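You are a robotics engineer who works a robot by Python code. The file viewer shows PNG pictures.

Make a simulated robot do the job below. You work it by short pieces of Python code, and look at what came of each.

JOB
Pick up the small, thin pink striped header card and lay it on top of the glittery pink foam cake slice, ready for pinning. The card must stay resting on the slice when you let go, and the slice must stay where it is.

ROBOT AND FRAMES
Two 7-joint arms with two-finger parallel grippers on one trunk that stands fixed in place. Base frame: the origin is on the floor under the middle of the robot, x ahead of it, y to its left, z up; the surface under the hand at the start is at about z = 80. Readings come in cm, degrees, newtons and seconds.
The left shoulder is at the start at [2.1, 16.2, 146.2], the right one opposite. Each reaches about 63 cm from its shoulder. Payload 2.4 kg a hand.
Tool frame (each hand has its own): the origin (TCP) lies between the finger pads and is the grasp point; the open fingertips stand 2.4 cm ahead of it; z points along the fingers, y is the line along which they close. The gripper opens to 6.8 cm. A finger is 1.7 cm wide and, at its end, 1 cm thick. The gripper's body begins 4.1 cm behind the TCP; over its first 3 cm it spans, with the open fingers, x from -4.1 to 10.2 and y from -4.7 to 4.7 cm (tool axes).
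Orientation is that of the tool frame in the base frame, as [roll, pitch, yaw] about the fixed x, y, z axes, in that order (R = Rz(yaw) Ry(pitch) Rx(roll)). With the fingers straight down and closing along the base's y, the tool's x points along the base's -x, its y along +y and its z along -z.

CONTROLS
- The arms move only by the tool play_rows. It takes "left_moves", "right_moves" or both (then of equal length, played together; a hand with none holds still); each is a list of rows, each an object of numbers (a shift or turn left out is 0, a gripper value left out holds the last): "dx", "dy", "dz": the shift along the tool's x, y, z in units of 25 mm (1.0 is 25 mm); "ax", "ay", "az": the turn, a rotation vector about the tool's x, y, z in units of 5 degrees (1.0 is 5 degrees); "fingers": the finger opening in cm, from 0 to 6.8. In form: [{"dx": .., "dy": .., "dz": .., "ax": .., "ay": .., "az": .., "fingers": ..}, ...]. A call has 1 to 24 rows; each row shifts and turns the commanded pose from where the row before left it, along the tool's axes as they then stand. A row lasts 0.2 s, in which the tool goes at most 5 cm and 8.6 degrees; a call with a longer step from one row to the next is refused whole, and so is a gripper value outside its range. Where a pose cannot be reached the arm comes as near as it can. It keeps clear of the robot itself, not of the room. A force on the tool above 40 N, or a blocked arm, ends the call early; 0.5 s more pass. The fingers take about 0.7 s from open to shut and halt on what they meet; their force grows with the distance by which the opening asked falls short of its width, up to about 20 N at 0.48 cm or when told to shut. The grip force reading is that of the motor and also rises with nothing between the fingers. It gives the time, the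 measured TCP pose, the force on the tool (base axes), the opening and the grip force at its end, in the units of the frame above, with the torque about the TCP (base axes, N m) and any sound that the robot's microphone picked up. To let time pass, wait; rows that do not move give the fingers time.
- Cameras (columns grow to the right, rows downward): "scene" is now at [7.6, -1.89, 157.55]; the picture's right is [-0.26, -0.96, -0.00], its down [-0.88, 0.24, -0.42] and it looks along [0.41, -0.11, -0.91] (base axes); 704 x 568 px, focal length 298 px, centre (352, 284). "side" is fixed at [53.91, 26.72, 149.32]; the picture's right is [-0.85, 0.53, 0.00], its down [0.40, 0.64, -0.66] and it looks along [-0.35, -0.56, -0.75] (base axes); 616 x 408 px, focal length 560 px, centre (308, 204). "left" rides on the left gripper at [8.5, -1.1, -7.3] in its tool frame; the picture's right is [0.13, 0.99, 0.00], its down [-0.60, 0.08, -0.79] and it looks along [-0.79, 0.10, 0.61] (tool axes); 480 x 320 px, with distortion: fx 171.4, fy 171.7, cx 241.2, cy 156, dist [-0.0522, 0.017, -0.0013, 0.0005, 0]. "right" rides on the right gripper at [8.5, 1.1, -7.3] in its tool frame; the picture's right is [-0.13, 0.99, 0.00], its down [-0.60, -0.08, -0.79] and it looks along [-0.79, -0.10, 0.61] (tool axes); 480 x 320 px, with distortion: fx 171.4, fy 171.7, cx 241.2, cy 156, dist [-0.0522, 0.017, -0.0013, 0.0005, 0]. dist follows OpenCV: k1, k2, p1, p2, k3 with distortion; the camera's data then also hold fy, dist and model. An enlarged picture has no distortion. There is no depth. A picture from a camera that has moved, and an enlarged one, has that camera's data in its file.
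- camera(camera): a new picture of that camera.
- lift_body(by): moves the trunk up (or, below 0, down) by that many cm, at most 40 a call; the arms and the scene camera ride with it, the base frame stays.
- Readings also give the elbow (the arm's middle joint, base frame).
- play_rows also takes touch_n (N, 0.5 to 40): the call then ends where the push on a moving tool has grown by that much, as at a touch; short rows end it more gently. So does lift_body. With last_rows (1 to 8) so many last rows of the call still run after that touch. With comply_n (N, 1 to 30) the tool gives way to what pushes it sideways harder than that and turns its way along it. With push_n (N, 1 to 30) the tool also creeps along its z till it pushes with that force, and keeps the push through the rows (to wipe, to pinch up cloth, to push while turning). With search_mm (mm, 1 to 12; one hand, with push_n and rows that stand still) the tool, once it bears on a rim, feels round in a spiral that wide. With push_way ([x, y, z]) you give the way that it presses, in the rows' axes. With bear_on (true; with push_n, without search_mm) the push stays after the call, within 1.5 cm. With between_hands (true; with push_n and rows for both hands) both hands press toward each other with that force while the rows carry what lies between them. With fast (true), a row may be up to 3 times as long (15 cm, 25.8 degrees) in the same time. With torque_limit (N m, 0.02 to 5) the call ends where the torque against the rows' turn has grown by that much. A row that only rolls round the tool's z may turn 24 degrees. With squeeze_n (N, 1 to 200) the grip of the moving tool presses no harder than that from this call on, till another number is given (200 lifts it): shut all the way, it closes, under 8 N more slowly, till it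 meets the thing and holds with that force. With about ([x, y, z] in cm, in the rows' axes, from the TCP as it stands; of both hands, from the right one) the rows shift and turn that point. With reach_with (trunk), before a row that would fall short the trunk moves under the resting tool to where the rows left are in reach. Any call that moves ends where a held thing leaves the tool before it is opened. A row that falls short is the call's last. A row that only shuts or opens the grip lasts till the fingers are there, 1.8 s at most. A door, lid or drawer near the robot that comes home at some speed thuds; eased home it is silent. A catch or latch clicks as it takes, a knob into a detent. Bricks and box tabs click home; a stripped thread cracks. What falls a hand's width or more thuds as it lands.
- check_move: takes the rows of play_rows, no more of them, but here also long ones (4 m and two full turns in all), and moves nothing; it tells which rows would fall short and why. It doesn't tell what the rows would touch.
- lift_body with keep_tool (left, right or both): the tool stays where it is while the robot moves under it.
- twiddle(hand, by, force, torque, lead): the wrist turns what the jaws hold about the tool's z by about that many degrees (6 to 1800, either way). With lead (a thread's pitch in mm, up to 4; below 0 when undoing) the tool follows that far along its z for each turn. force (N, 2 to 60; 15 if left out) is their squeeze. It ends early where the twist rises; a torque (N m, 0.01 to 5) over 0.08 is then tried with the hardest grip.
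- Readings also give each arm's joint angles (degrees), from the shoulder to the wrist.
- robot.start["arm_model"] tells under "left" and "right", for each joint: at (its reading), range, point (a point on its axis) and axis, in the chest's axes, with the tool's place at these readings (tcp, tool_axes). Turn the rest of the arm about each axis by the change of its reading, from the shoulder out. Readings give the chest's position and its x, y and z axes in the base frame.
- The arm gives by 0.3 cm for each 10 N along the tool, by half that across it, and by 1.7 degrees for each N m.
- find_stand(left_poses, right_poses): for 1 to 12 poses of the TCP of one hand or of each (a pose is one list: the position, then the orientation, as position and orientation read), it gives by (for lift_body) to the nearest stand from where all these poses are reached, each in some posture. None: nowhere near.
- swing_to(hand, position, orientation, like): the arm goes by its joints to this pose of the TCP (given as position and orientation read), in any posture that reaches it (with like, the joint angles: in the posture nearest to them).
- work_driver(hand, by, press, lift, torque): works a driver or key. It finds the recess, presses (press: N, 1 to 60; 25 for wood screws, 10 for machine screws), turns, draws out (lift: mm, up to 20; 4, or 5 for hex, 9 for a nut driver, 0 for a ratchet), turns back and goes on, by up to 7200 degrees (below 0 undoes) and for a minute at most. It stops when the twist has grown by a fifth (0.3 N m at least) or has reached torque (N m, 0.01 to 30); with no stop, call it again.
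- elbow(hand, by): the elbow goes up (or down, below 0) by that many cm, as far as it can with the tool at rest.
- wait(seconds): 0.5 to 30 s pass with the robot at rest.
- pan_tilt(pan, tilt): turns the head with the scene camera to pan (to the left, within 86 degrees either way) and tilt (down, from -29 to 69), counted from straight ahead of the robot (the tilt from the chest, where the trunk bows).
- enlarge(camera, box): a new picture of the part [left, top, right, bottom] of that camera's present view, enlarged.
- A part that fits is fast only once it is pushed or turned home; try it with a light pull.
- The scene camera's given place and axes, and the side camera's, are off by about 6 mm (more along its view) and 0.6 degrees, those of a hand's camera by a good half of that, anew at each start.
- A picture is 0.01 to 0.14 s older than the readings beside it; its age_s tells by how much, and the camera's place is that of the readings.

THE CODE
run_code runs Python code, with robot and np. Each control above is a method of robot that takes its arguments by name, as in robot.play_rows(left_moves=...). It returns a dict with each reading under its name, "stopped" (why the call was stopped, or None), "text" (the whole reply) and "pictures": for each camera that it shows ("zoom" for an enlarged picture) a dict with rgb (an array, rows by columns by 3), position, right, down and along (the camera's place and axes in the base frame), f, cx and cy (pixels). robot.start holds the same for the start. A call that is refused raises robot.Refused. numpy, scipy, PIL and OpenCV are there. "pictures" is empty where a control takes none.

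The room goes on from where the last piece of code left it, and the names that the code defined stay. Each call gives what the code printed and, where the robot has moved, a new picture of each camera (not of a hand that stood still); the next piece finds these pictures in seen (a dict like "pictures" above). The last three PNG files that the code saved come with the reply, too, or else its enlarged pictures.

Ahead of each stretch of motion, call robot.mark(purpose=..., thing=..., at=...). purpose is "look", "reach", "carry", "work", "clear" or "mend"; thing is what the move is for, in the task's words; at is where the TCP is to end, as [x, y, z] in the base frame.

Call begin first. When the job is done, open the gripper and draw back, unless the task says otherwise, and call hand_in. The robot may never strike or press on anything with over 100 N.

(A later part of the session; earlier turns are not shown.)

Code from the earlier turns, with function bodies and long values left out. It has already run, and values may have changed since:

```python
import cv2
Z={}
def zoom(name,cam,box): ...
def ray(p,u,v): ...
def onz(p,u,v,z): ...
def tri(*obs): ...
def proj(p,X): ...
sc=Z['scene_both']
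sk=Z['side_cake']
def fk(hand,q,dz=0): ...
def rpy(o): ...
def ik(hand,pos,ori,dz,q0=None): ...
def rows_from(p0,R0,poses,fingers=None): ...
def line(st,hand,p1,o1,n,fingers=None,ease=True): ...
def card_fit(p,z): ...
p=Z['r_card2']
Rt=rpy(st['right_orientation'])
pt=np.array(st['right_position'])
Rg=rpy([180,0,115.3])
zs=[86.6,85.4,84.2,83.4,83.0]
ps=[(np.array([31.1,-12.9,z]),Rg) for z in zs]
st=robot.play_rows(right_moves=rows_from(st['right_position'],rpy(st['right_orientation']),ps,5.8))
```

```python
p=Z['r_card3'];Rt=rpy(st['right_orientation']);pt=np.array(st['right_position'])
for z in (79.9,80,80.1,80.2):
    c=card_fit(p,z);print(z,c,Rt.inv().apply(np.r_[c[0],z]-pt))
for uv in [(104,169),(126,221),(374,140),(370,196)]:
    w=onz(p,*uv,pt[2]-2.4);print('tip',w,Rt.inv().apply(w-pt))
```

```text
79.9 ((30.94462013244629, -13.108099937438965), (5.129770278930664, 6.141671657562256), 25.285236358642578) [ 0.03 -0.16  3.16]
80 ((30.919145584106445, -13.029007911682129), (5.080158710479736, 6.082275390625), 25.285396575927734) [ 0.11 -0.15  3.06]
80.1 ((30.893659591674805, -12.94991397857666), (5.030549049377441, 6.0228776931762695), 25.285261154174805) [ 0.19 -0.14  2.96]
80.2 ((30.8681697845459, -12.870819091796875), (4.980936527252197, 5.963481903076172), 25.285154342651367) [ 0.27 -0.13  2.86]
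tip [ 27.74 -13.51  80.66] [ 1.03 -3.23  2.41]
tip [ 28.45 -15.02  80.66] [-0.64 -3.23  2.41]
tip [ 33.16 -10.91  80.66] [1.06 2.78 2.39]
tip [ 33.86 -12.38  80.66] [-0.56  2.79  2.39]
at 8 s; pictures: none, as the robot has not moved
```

```python
ps=[(np.array([31.15,-13.04,z]),Rg) for z in (82.85,82.7,82.6,82.5,82.42,82.34,82.26,82.18,82.1)]
st=robot.play_rows(right_moves=rows_from(pt,Rt,ps),touch_n=2.5);print(st['text'])
```

```text
clock: 9.9
left_position: [22.67, 14.01, 91.15]
left_orientation: [180.0, 0.0, -179.8]
left_force: [-0.1, -0.3, -0.8]
left_ft_torque: [0.02, 0.02, 0.0]
left_gripper_width: 6.81
left_finger_force: 0.0
left_joint angles: [-3.9, 23.2, -25.9, 109.4, 18.2, -93.8, 30.7]
left_elbow: [2.93, 24.46, 108.91]
right_position: [31.0, -12.98, 82.38]
right_orientation: [-179.9, 0.1, 115.3]
right_force: [0.4, 0.8, 0.7]
right_ft_torque: [-0.03, -0.01, 0.03]
right_gripper_width: 5.82
right_finger_force: 0.1
right_joint angles: [15.3, -6.7, 3.7, 56.7, -7.9, -70.4, 65.2]
right_elbow: [10.7, -13.61, 109.23]
right joints allow a turn about the tool's z of: [50.0, -280.0]
trunk travel left (down, up): [-52.7, 32.2]
chest position: [1.06, 0.06, 131.47]
chest axes: [[0.9997, 0.0, -0.0264], [0.0, 1.0, -0.0005], [0.0264, 0.0005, 0.9997]]
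head pan, tilt: [-15.3, 65.0]
stopped in row 7 (right hand): the force on the tool changed by as much as was asked; the commanded pose now lies on the row's line, as far along as the tool got
at 10 s; pictures: scene, right, side
```

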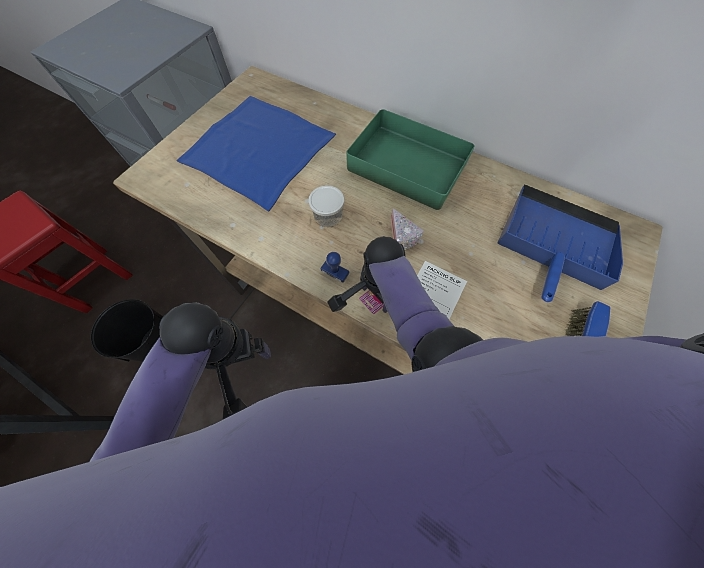

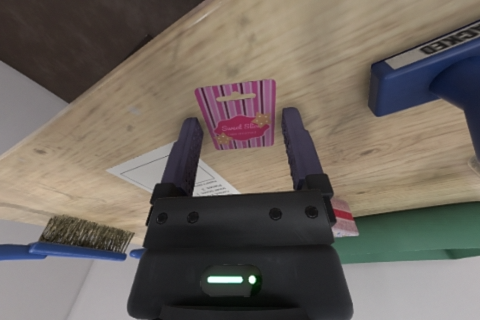

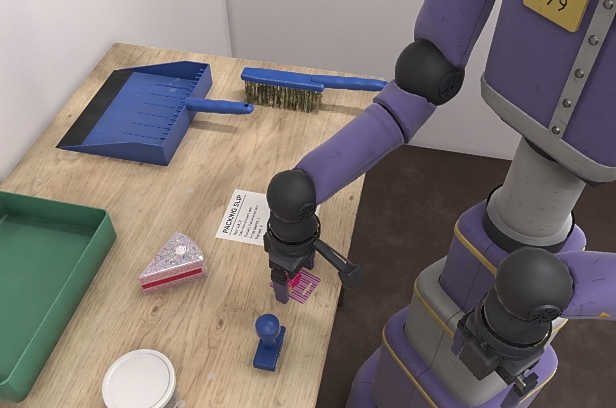

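```python
st=robot.play_rows(right_moves=[{},{},{'fingers':4.6},{'fingers':4.6},{'fingers':4.6}],push_n=2.5,squeeze_n=4);print(st['text'])
zoom('r_card4','right',[165,65,315,165])
zoom('s_card4','side',[245,238,349,318])
```

```text
clock: 12.0
left_position: [22.66, 14.03, 91.15]
left_orientation: [180.0, 0.0, -179.8]
left_force: [-0.6, -0.3, -0.2]
left_mean force: [0.21, 0.08, 0.11]
left_ft_torque: [0.01, -0.02, 0.0]
left_gripper_width: 6.81
left_finger_force: 0.1
left_joint angles: [-3.8, 23.2, -25.9, 109.3, 18.3, -93.7, 30.7]
left_elbow: [2.93, 24.46, 108.91]
right_position: [31.01, -12.97, 82.36]
right_orientation: [-180.0, -0.1, 115.4]
right_force: [-0.3, 0.6, 2.5]
right_mean force: [-0.01, -0.14, 2.41]
right_ft_torque: [-0.05, 0.06, -0.03]
right_gripper_width: 5.0
right_finger_force: 4.0
right_joint angles: [15.3, -6.7, 3.8, 56.6, -7.8, -70.2, 65.2]
right_elbow: [11.16, -13.88, 109.19]
right joints allow a turn about the tool's z of: [50.0, -280.0]
trunk travel left (down, up): [-52.7, 32.2]
chest position: [1.03, 0.09, 131.47]
chest axes: [[0.9997, 0.0, -0.0261], [0.0, 1.0, -0.0007], [0.0261, 0.0007, 0.9997]]
head pan, tilt: [-15.3, 65.0]
r_card4 (320, 480, 3) {'position': array([28.44, -4.7 , 89.81]), 'right': array([ 0.95,  0.31, -0.  ]), 'down': array([ 0.19, -0.58,  0.79]), 'along': array([ 0.24, -0.76, -0.61]), 'f': 537.3, 'cx': 244.1, 'cy': 290.9, 'age_s': 0.047}
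s_card4 (408, 616, 3) {'position': array([ 53.91,  26.72, 149.32]), 'right': array([-0.85,  0.53,  0.  ]), 'down': array([ 0.4 ,  0.64, -0.66]), 'along': array([-0.35, -0.56, -0.75]), 'f': 2858.5, 'cx': 364.1, 'cy': -173.4, 'age_s': 0.05}
at 12 s; pictures: scene, right, side, r_card4.png, s_card4.png
```

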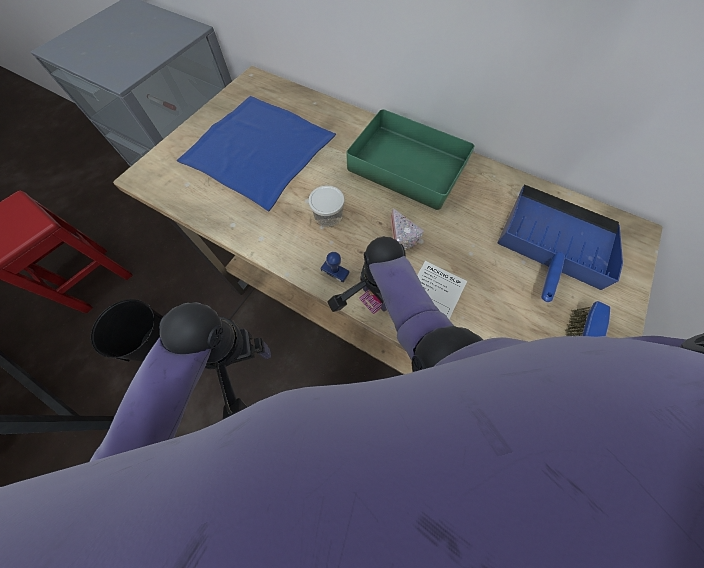

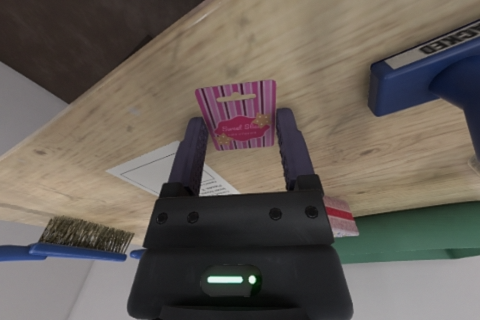

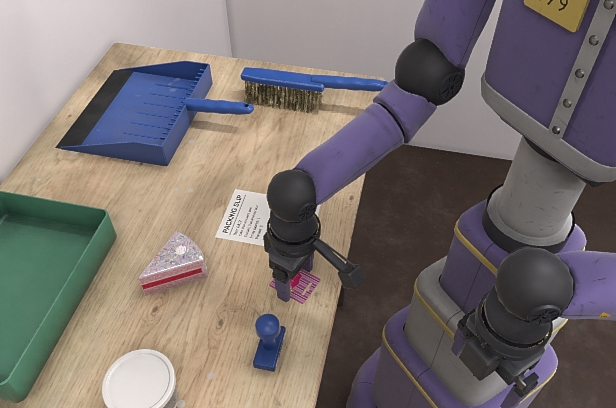

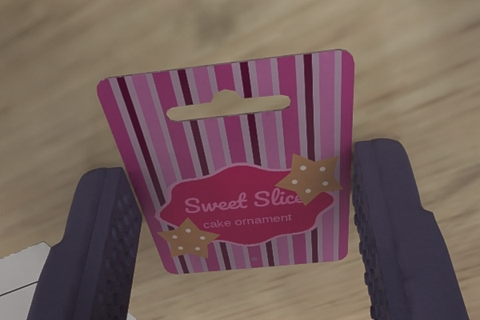

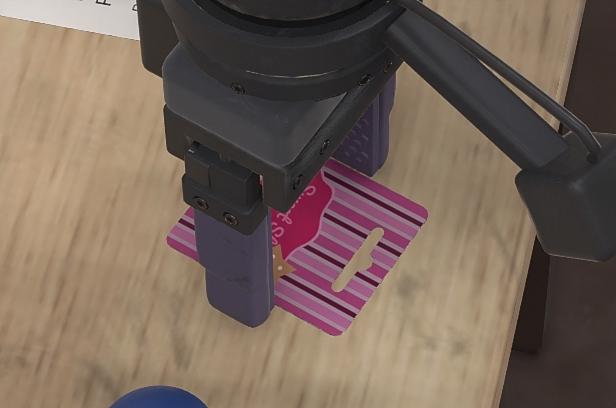

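```python
robot.mark(purpose='carry',thing='pink striped header card',at=[44.6,-24.0,87.0])
pt=np.array(st['right_position']);Rt=rpy(st['right_orientation'])
B=[pt,pt+[0,0,5],np.array([33.5,-15,89.7]),np.array([38.5,-19,89.7])]
ps=[];n=14
for i in range(1,n+1):
    s=i/n;s=s*s*(3-2*s)
    p=(1-s)**3*B[0]+3*s*(1-s)**2*B[1]+3*s*s*(1-s)*B[2]+s**3*B[3]
    ps.append((p,rpy([180,0,115.4+(152-115.4)*s**2])))
rr=rows_from(pt,Rt,ps)
c=robot.check_move(right_moves=rr);print(c['text'])
if 'every row' in c['text']:
    st=robot.play_rows(right_moves=rr);print(st['text'])
    zoom('r_card5','right',[150,55,360,195])
    zoom('s_card5','side',[121,186,301,306])
```

```text
every row is in reach
clock: 15.3
left_position: [22.66, 13.98, 91.15]
left_orientation: [179.9, 0.0, -179.8]
left_force: [0.0, 0.1, -0.6]
left_ft_torque: [0.0, -0.01, 0.0]
left_gripper_width: 6.81
left_finger_force: 0.1
left_joint angles: [-4.0, 23.3, -25.9, 109.5, 18.2, -93.7, 30.8]
left_elbow: [2.69, 24.52, 108.94]
right_position: [38.4, -18.96, 89.7]
right_orientation: [-180.0, 0.3, 151.7]
right_force: [-0.1, -0.3, -0.3]
right_ft_torque: [-0.03, -0.03, -0.03]
right_gripper_width: 5.0
right_finger_force: 3.9
right_joint angles: [30.8, 4.7, -1.3, 52.9, 4.7, -81.9, 26.4]
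right_elbow: [16.57, -18.27, 111.85]
right joints allow a turn about the tool's z of: [170.0, -220.0]
trunk travel left (down, up): [-52.7, 32.2]
chest position: [1.09, 0.03, 131.39]
chest axes: [[0.9996, 0.0, -0.0268], [0.0, 1.0, -0.0001], [0.0268, 0.0001, 0.9996]]
head pan, tilt: [-15.3, 65.0]
r_card5 (320, 480, 3) {'position': array([ 31.56, -13.93,  96.96]), 'right': array([0.58, 0.81, 0.  ]), 'down': array([ 0.49, -0.35,  0.8 ]), 'along': array([ 0.65, -0.46, -0.61]), 'f': 380.6, 'cx': 207.9, 'cy': 230.7, 'age_s': 0.036}
s_card5 (408, 616, 3) {'position': array([ 53.91,  26.72, 149.32]), 'right': array([-0.85,  0.53,  0.  ]), 'down': array([ 0.4 ,  0.64, -0.66]), 'along': array([-0.35, -0.56, -0.75]), 'f': 1905.7, 'cx': 637.8, 'cy': 61.2, 'age_s': 0.04}
at 15 s; pictures: scene, right, side, r_card5.png, s_card5.png
```

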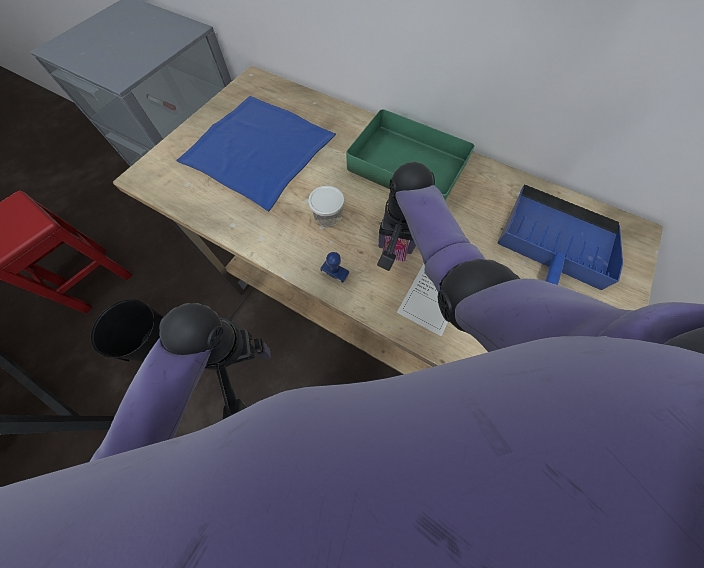

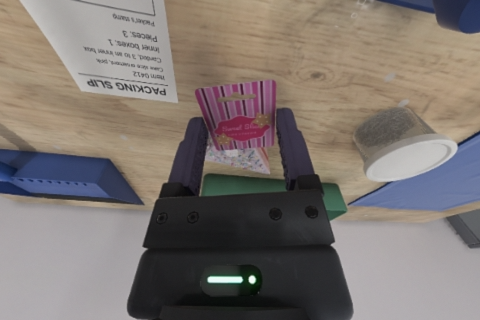

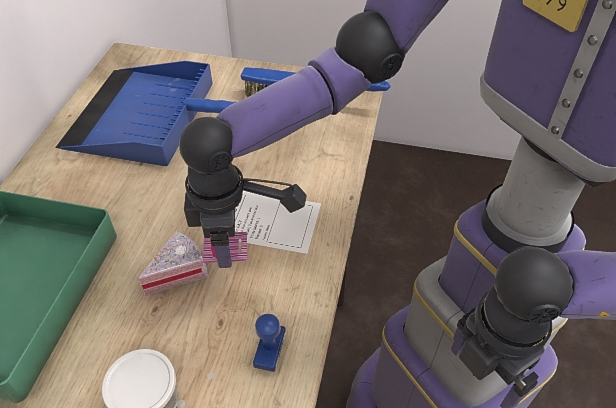

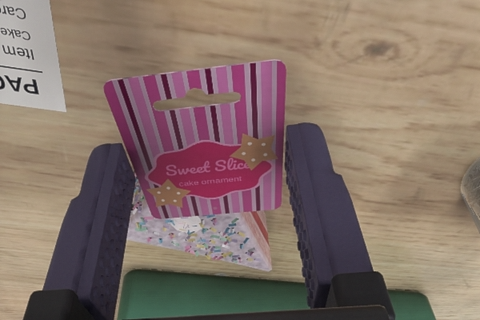

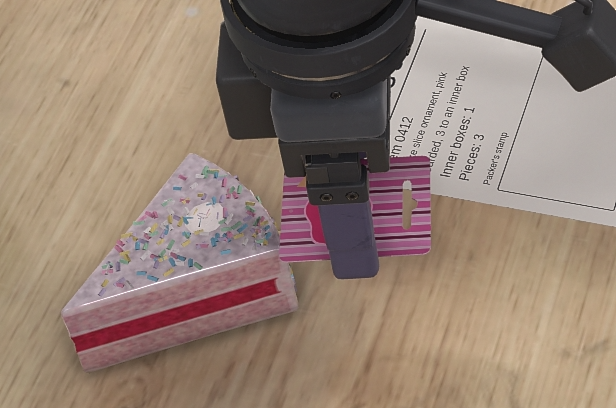

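```python
rk=Z['r_cake'];lk=Z['l_card'];r5=Z['r_card5']
print('tip',tri((sk,114,294),(rk,265,288),(r5,271,271)))
print('U',tri((sk,329,29),(rk,133,189),(lk,40,283)))
print('V',tri((sk,482,186),(rk,301,158),(lk,135,263)))
print('white',tri((sk,352,135),(rk,226,199),(lk,92,297)),tri((sk,352,135),(sc,410,153)))
for z in (84.2,84.4,84.6):
    print(z,[onz(sk,*uv,z) for uv in [(114,294),(329,29),(482,186),(352,135),(425,92)]])
print('base',onz(sk,507,291,80),onz(sk,153,395,80))
pt=np.array(st['right_position']);Rt=rpy(st['right_orientation'])
rr=line(st,'right',[44.6,-23.9,88.0],[180,0,189],12)
print(robot.check_move(right_moves=rr)['text'])
```

```text
tip (array([ 50.51, -22.62,  84.39]), [0.02, 0.13, 0.14])
U (array([ 42.72, -27.64,  84.27]), [0.05, 0.13, 0.16])
V (array([ 41.33, -20.74,  83.78]), [0.4, 0.5, 0.8])
white (array([ 43.6 , -23.96,  84.48]), [0.06, 0.15, 0.17]) (array([ 43.87, -24.45,  84.51]), [0.51, 0.51])
84.2 [array([ 50.49, -22.75,  84.2 ]), array([ 42.71, -27.64,  84.2 ]), array([ 41.48, -20.91,  84.2 ]), array([ 43.6 , -24.12,  84.2 ]), array([ 41.45, -24.4 ,  84.2 ])]
84.4 [array([ 50.5, -22.6,  84.4]), array([ 42.74, -27.48,  84.4 ]), array([ 41.52, -20.76,  84.4 ]), array([ 43.63, -23.97,  84.4 ]), array([ 41.49, -24.24,  84.4 ])]
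84.6 [array([ 50.51, -22.45,  84.6 ]), array([ 42.78, -27.31,  84.6 ]), array([ 41.56, -20.61,  84.6 ]), array([ 43.66, -23.81,  84.6 ]), array([ 41.53, -24.08,  84.6 ])]
base [ 41.57 -20.57  80.  ] [ 50.55 -22.49  80.  ]
right hand would fall short: row 6, 7, 8, 9, 10, 11 (row 6: the arm is stretched; short by 0.8 cm and 3.0 degrees; the last pose is in reach with the trunk moved by -20.0 cm; with reach_with the robot looks for a place from which the rows are in reach)
at 15 s; pictures: scene, side
```

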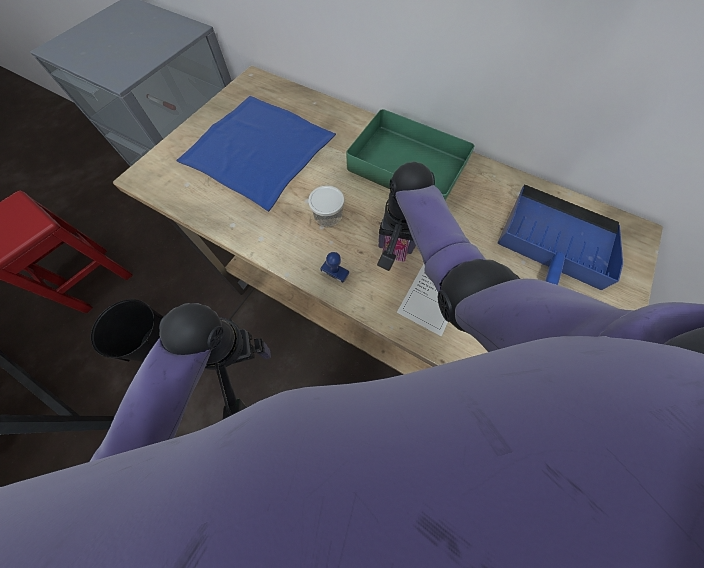

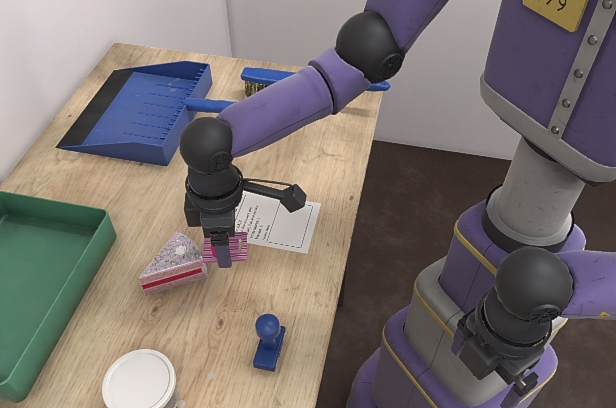

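```python
robot.mark(purpose='carry',thing='pink striped header card',at=[44.3,-23.8,86.9])
st=robot.lift_body(by=-17,keep_tool='right');print(st['text'])
pt=np.array(st['right_position']);Rt=rpy(st['right_orientation']);y0=st['right_orientation'][2]
B=[pt,np.array([42,-21.9,89.7]),np.array([44.3,-23.8,89.5]),np.array([44.3,-23.8,87.7])]
ps=[];n=13
for i in range(1,n+1):
    s=i/n;s=s*s*(3-2*s)
    p=(1-s)**3*B[0]+3*s*(1-s)**2*B[1]+3*s*s*(1-s)*B[2]+s**3*B[3]
    ps.append((p,rpy([180,0,y0+(190.3-y0)*(1-(1-s)**1.6)])))
rr=rows_from(pt,Rt,ps)
c=robot.check_move(right_moves=rr+[{'dz':0.4}]);print(c['text'])
if 'every row' in c['text'] and abs(st['right_gripper_width']-5)<0.1 and abs(pt[2]-89.7)<0.7:
    st=robot.play_rows(right_moves=rr);print(st['text'])
    zoom('r_card6','right',[150,60,345,190])
    zoom('s_card6','side',[121,216,241,298])
```

```text
clock: 18.2
left_position: [22.61, 13.96, 74.11]
left_orientation: [179.9, 0.0, -179.8]
left_force: [-0.1, -1.0, -0.6]
left_ft_torque: [-0.01, -0.02, 0.0]
left_gripper_width: 6.81
left_finger_force: 0.0
left_joint angles: [-4.9, 22.2, -23.7, 113.0, 15.9, -94.4, 29.6]
left_elbow: [2.72, 24.38, 91.7]
right_position: [38.37, -19.04, 89.79]
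right_orientation: [179.9, 0.3, 151.7]
right_force: [-0.3, 0.5, -0.8]
right_ft_torque: [0.03, 0.01, -0.06]
right_gripper_width: 5.0
right_finger_force: 3.9
right_joint angles: [41.7, 29.3, -25.2, 95.1, 42.4, -115.7, 55.5]
right_elbow: [18.81, -27.12, 98.7]
trunk travel left (down, up): [-35.7, 49.2]
chest position: [2.53, -0.04, 114.5]
chest axes: [[0.9962, 0.0, -0.0866], [0.0, 1.0, 0.0004], [0.0866, -0.0004, 0.9962]]
head pan, tilt: [-15.3, 65.0]
every row is in reach
clock: 21.6
left_position: [22.59, 13.94, 74.07]
left_orientation: [179.9, 0.0, -179.8]
left_force: [0.6, -0.3, -0.4]
left_ft_torque: [0.01, -0.03, 0.0]
left_gripper_width: 6.81
left_finger_force: 0.1
left_joint angles: [-4.9, 22.2, -23.8, 112.8, 15.8, -94.2, 29.5]
left_elbow: [2.72, 24.38, 91.7]
right_position: [44.44, -23.74, 87.52]
right_orientation: [179.8, -0.1, -169.5]
right_force: [0.9, 0.4, 0.2]
right_ft_torque: [-0.01, -0.03, 0.04]
right_gripper_width: 5.0
right_finger_force: 4.3
right_joint angles: [59.1, 33.0, -43.9, 62.9, 52.9, -95.9, 5.3]
right_elbow: [22.08, -27.68, 103.77]
right joints allow a turn about the tool's z of: [210.0, -180.0]
trunk travel left (down, up): [-35.7, 49.2]
chest position: [2.52, -0.01, 114.46]
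chest axes: [[0.9963, 0.0, -0.0865], [0.0, 1.0, 0.0005], [0.0865, -0.0005, 0.9963]]
head pan, tilt: [-15.3, 65.0]
r_card6 (320, 480, 3) {'position': array([ 35.83, -24.08,  94.83]), 'right': array([-0.05,  1.  ,  0.  ]), 'down': array([0.61, 0.03, 0.79]), 'along': array([ 0.79,  0.05, -0.61]), 'f': 410.9, 'cx': 224.3, 'cy': 236.1, 'age_s': 0.032}
s_card6 (408, 616, 3) {'position': array([ 53.91,  26.72, 149.32]), 'right': array([-0.85,  0.53,  0.  ]), 'down': array([ 0.4 ,  0.64, -0.66]), 'along': array([-0.35, -0.56, -0.75]), 'f': 2788.8, 'cx': 939.9, 'cy': -59.7, 'age_s': 0.069}
at 22 s; pictures: scene, right, left, side, r_card6.png, s_card6.png
```

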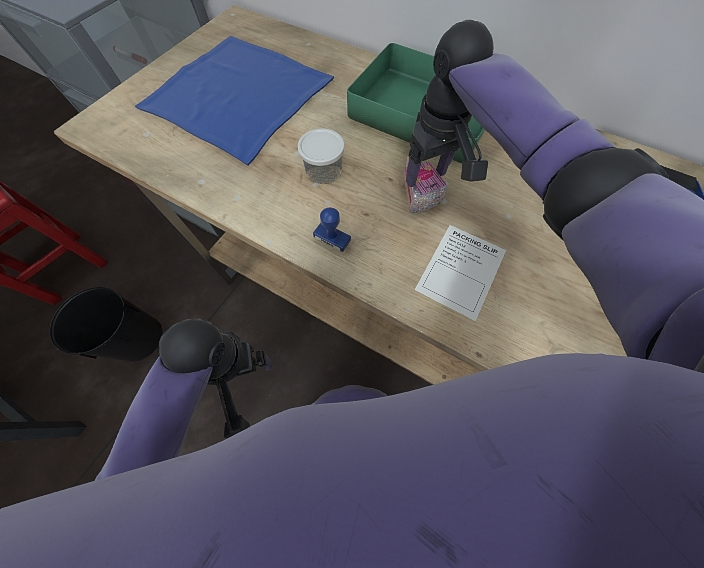

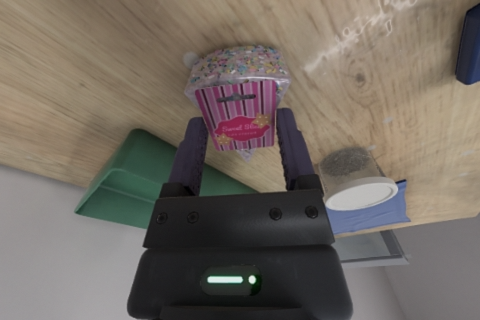

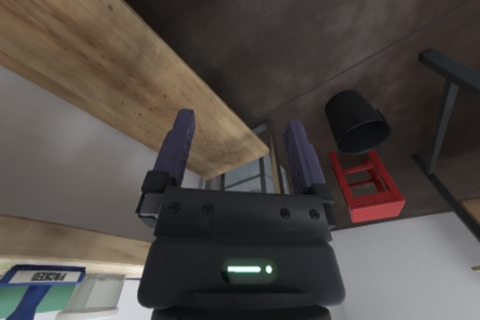

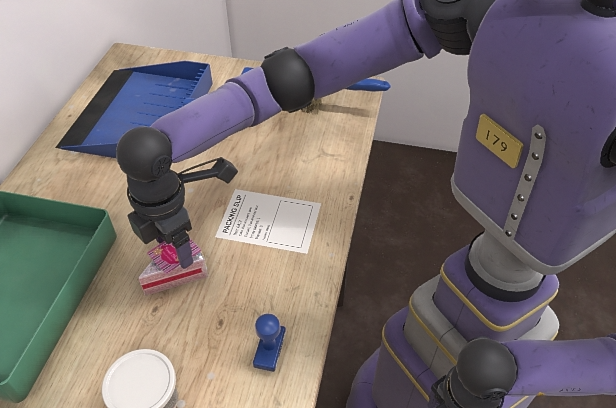

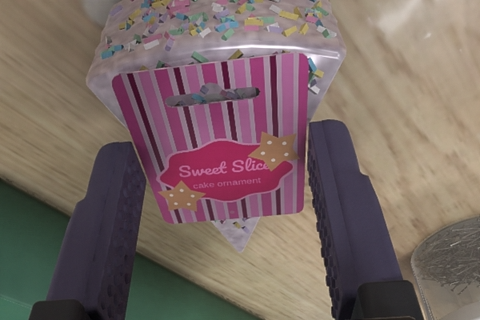

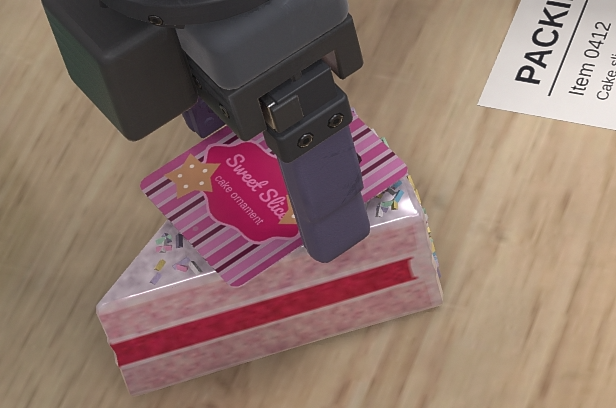

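```python
p=Z['r_card6']
print(tri((sk,114,294),(p,242,253)),tri((sk,329,29),(p,85,84)),tri((sk,482,186),(p,346,54)))
st=robot.play_rows(right_moves=[{'dz':d/2.5} for d in (0.2,0.2,0.12,0.1,0.08,0.08,0.08,0.08,0.08)],touch_n=1.5);print(st['text'])
zoom('r_card7','right',[150,60,345,190])
zoom('s_card7','side',[121,216,241,298])
zoom('c_card7','scene',[380,140,480,225])
```

```text
(array([ 50.48, -22.51,  84.42]), [0.06, 0.06]) (array([ 42.69, -27.68,  84.14]), [0.01, 0.01]) (array([ 41.4 , -20.61,  84.44]), [0.16, 0.16])
clock: 23.1
left_position: [22.59, 13.95, 74.07]
left_orientation: [179.9, 0.0, -179.8]
left_force: [0.4, -1.3, -0.7]
left_ft_torque: [0.02, 0.0, 0.0]
left_gripper_width: 6.81
left_finger_force: 0.0
left_joint angles: [-4.9, 22.2, -23.8, 112.8, 15.8, -94.2, 29.5]
left_elbow: [2.72, 24.38, 91.7]
right_position: [44.28, -23.76, 87.05]
right_orientation: [179.8, -0.1, -169.4]
right_force: [0.2, 0.3, 0.6]
right_ft_torque: [0.02, -0.03, 0.03]
right_gripper_width: 5.0
right_finger_force: 4.1
right_joint angles: [58.5, 33.1, -43.9, 62.9, 52.8, -95.4, 5.2]
right_elbow: [21.99, -27.85, 103.41]
right joints allow a turn about the tool's z of: [210.0, -180.0]
trunk travel left (down, up): [-35.8, 49.2]
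chest position: [2.52, -0.01, 114.46]
chest axes: [[0.9963, 0.0001, -0.0865], [0.0, 1.0, 0.0005], [0.0865, -0.0005, 0.9963]]
head pan, tilt: [-15.3, 65.0]
stopped in row 5 (right hand): the force on the tool changed by as much as was asked; the commanded pose now lies on the row's line, as far along as the tool got
r_card7 (320, 480, 3) {'position': array([ 35.82, -24.26,  94.4 ]), 'right': array([-0.05,  1.  ,  0.  ]), 'down': array([0.61, 0.03, 0.79]), 'along': array([ 0.79,  0.04, -0.61]), 'f': 410.9, 'cx': 224.3, 'cy': 236.1, 'age_s': 0.038}
s_card7 (408, 616, 3) {'position': array([ 53.91,  26.72, 149.32]), 'right': array([-0.85,  0.53,  0.  ]), 'down': array([ 0.4 ,  0.64, -0.66]), 'along': array([-0.35, -0.56, -0.75]), 'f': 2788.8, 'cx': 939.9, 'cy': -59.7, 'age_s': 0.075}
c_card7 (568, 704, 3) {'position': array([ 10.38,  -1.73, 125.71]), 'right': array([-0.26, -0.96,  0.  ]), 'down': array([-0.88,  0.24, -0.42]), 'along': array([ 0.4 , -0.11, -0.91]), 'f': 1993.3, 'cx': -169.2, 'cy': 962.3, 'age_s': 0.052}
at 23 s; pictures: scene, right, side, r_card7.png, s_card7.png, c_card7.png
```

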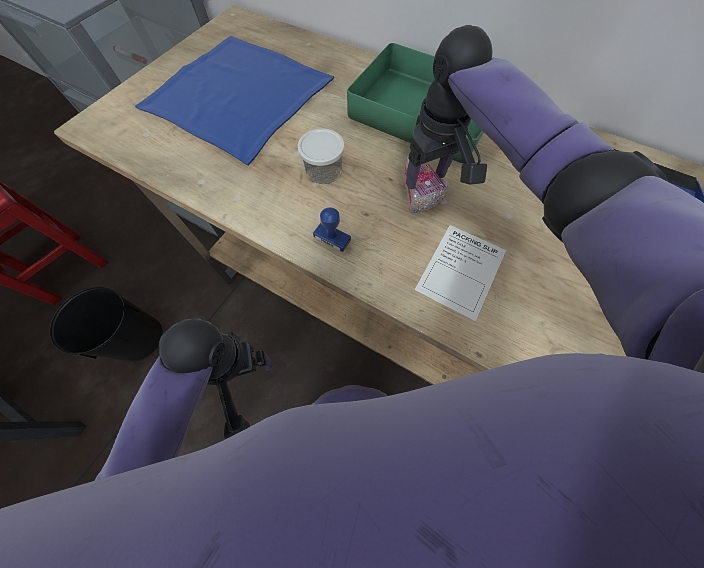

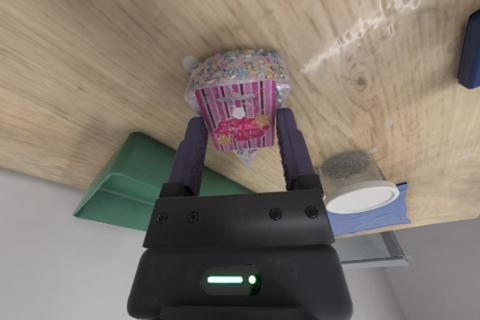

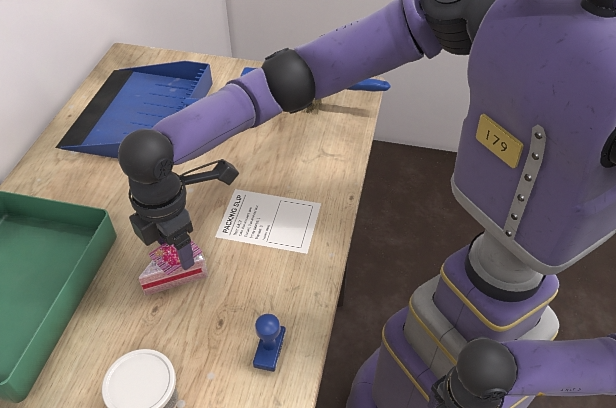

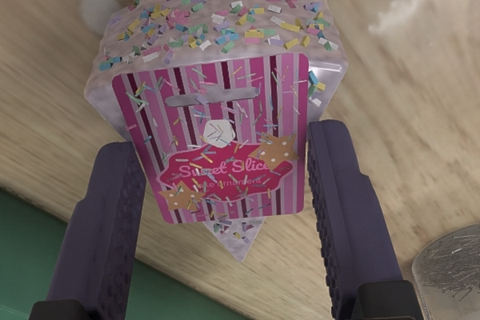

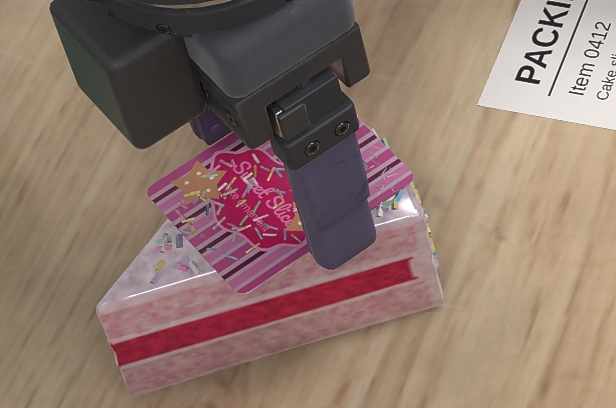

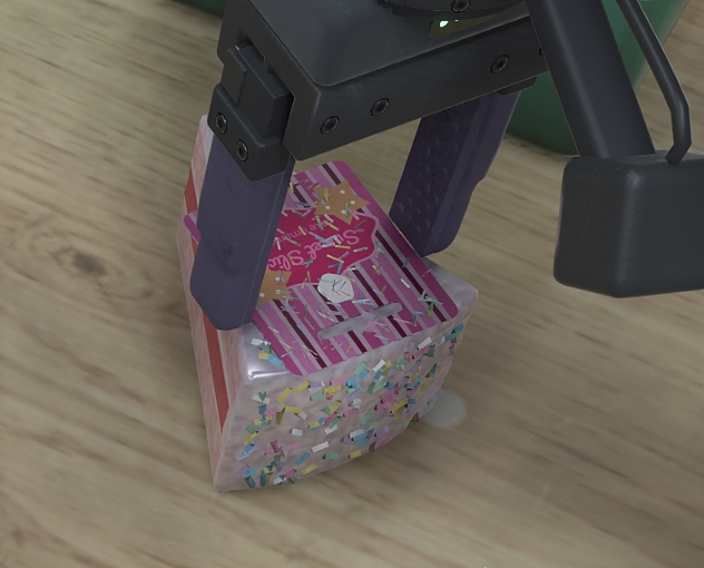

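```python
robot.mark(purpose='clear',thing='pink striped header card',at=[41,-26,97])
pt=np.array(st['right_position']);Rt=rpy(st['right_orientation'])
B=[pt,pt+[0,0,5],np.array([43.5,-24.3,95.5]),np.array([41,-26,97])]
ps=[];n=9
for i in range(1,n+1):
    s=i/n;s=s*s*(3-2*s)
    ps.append(((1-s)**3*B[0]+3*s*(1-s)**2*B[1]+3*s*s*(1-s)*B[2]+s**3*B[3],Rt))
rr=[{'fingers':5.8}]+rows_from(pt,Rt,ps,6.8)
c=robot.check_move(right_moves=rr);print(c['text'])
if 'every row' in c['text']:
    st=robot.play_rows(right_moves=rr);print(st['text'])
    zoom('r_card8','right',[170,0,320,100])
    zoom('s_card8','side',[121,226,225,298])
    zoom('c_card8','scene',[380,140,480,225])
```

```text
every row is in reach
clock: 25.9
left_position: [22.59, 13.92, 74.08]
left_orientation: [179.9, 0.0, -179.8]
left_force: [0.4, 0.7, -0.5]
left_ft_torque: [0.02, 0.03, -0.02]
left_gripper_width: 6.81
left_finger_force: 0.0
left_joint angles: [-4.9, 22.2, -23.8, 112.7, 15.8, -94.1, 29.5]
left_elbow: [2.72, 24.38, 91.7]
right_position: [41.11, -25.93, 97.09]
right_orientation: [179.8, 0.1, -169.5]
right_force: [0.7, 0.5, 0.4]
right_ft_torque: [0.0, 0.02, 0.01]
right_gripper_width: 6.8
right_finger_force: 0.0
right_joint angles: [68.3, 48.6, -49.3, 83.4, 69.7, -106.9, 15.0]
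right_elbow: [20.34, -32.65, 108.34]
right joints allow a turn about the tool's z of: [160.0, -190.0]
trunk travel left (down, up): [-35.8, 49.2]
chest position: [2.49, -0.05, 114.47]
chest axes: [[0.9963, 0.0001, -0.0862], [0.0, 1.0, 0.0009], [0.0862, -0.0009, 0.9963]]
head pan, tilt: [-15.3, 65.0]
r_card8 (320, 480, 3) {'position': array([ 32.59, -26.31, 104.43]), 'right': array([-0.05,  1.  ,  0.  ]), 'down': array([0.61, 0.03, 0.79]), 'along': array([ 0.79,  0.04, -0.61]), 'f': 523.0, 'cx': 228.2, 'cy': 491.2, 'age_s': 0.044}
s_card8 (408, 616, 3) {'position': array([ 53.91,  26.72, 149.32]), 'right': array([-0.85,  0.53,  0.  ]), 'down': array([ 0.4 ,  0.64, -0.66]), 'along': array([-0.35, -0.56, -0.75]), 'f': 3176.1, 'cx': 1073.0, 'cy': -124.7, 'age_s': 0.08}
c_card8 (568, 704, 3) {'position': array([ 10.35,  -1.78, 125.72]), 'right': array([-0.26, -0.96,  0.  ]), 'down': array([-0.88,  0.24, -0.42]), 'along': array([ 0.4 , -0.11, -0.91]), 'f': 1993.3, 'cx': -169.2, 'cy': 962.3, 'age_s': 0.025}
at 26 s; pictures: scene, right, side, r_card8.png, s_card8.png, c_card8.png
```

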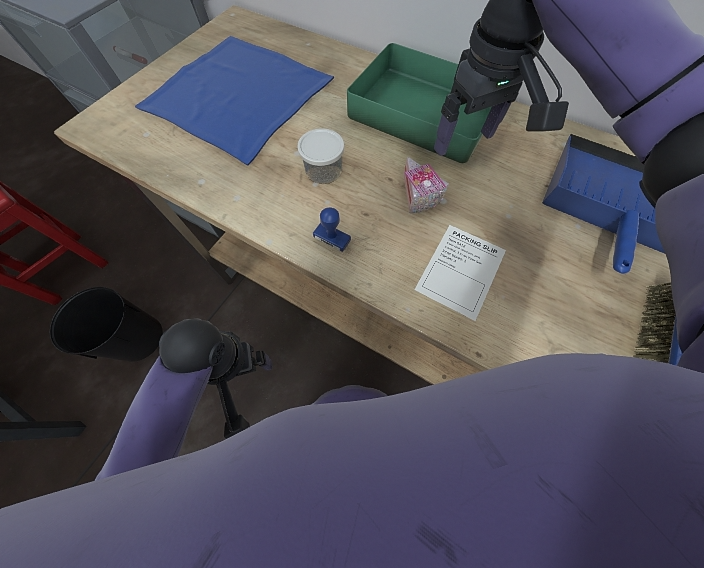

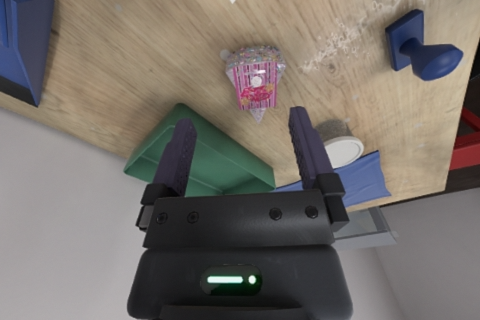

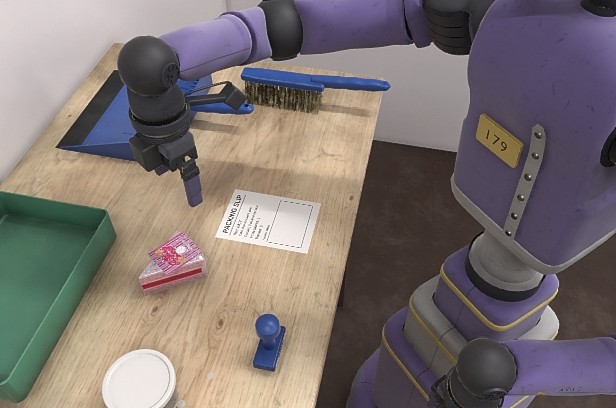

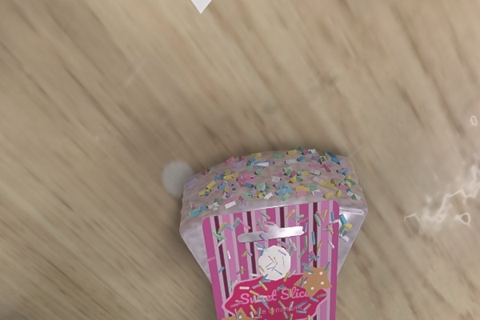

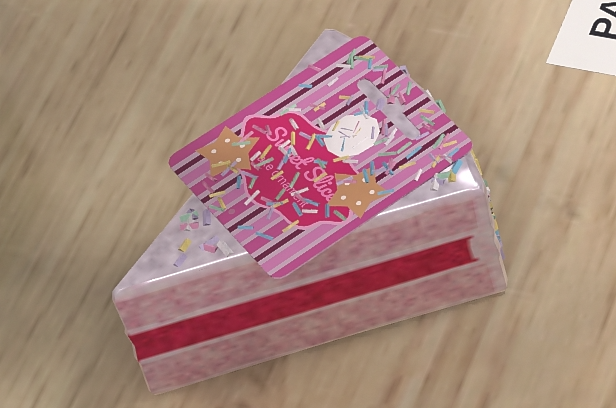

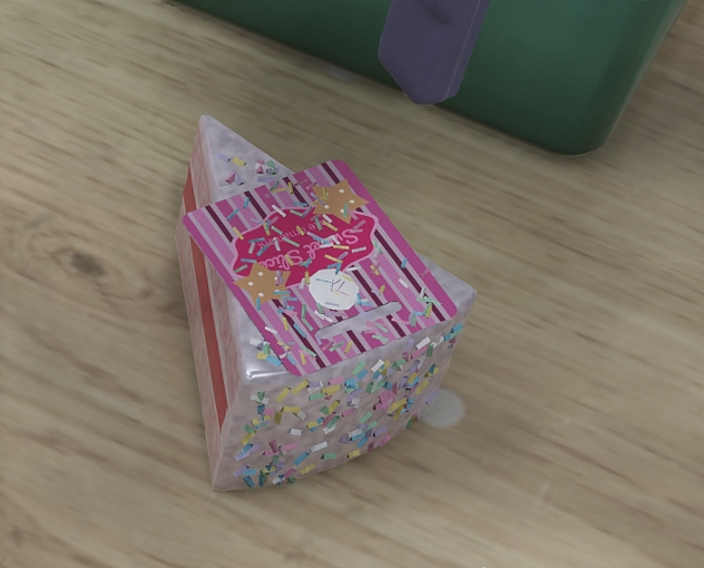

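Request:
hand_in()

```text
Handed in.
```

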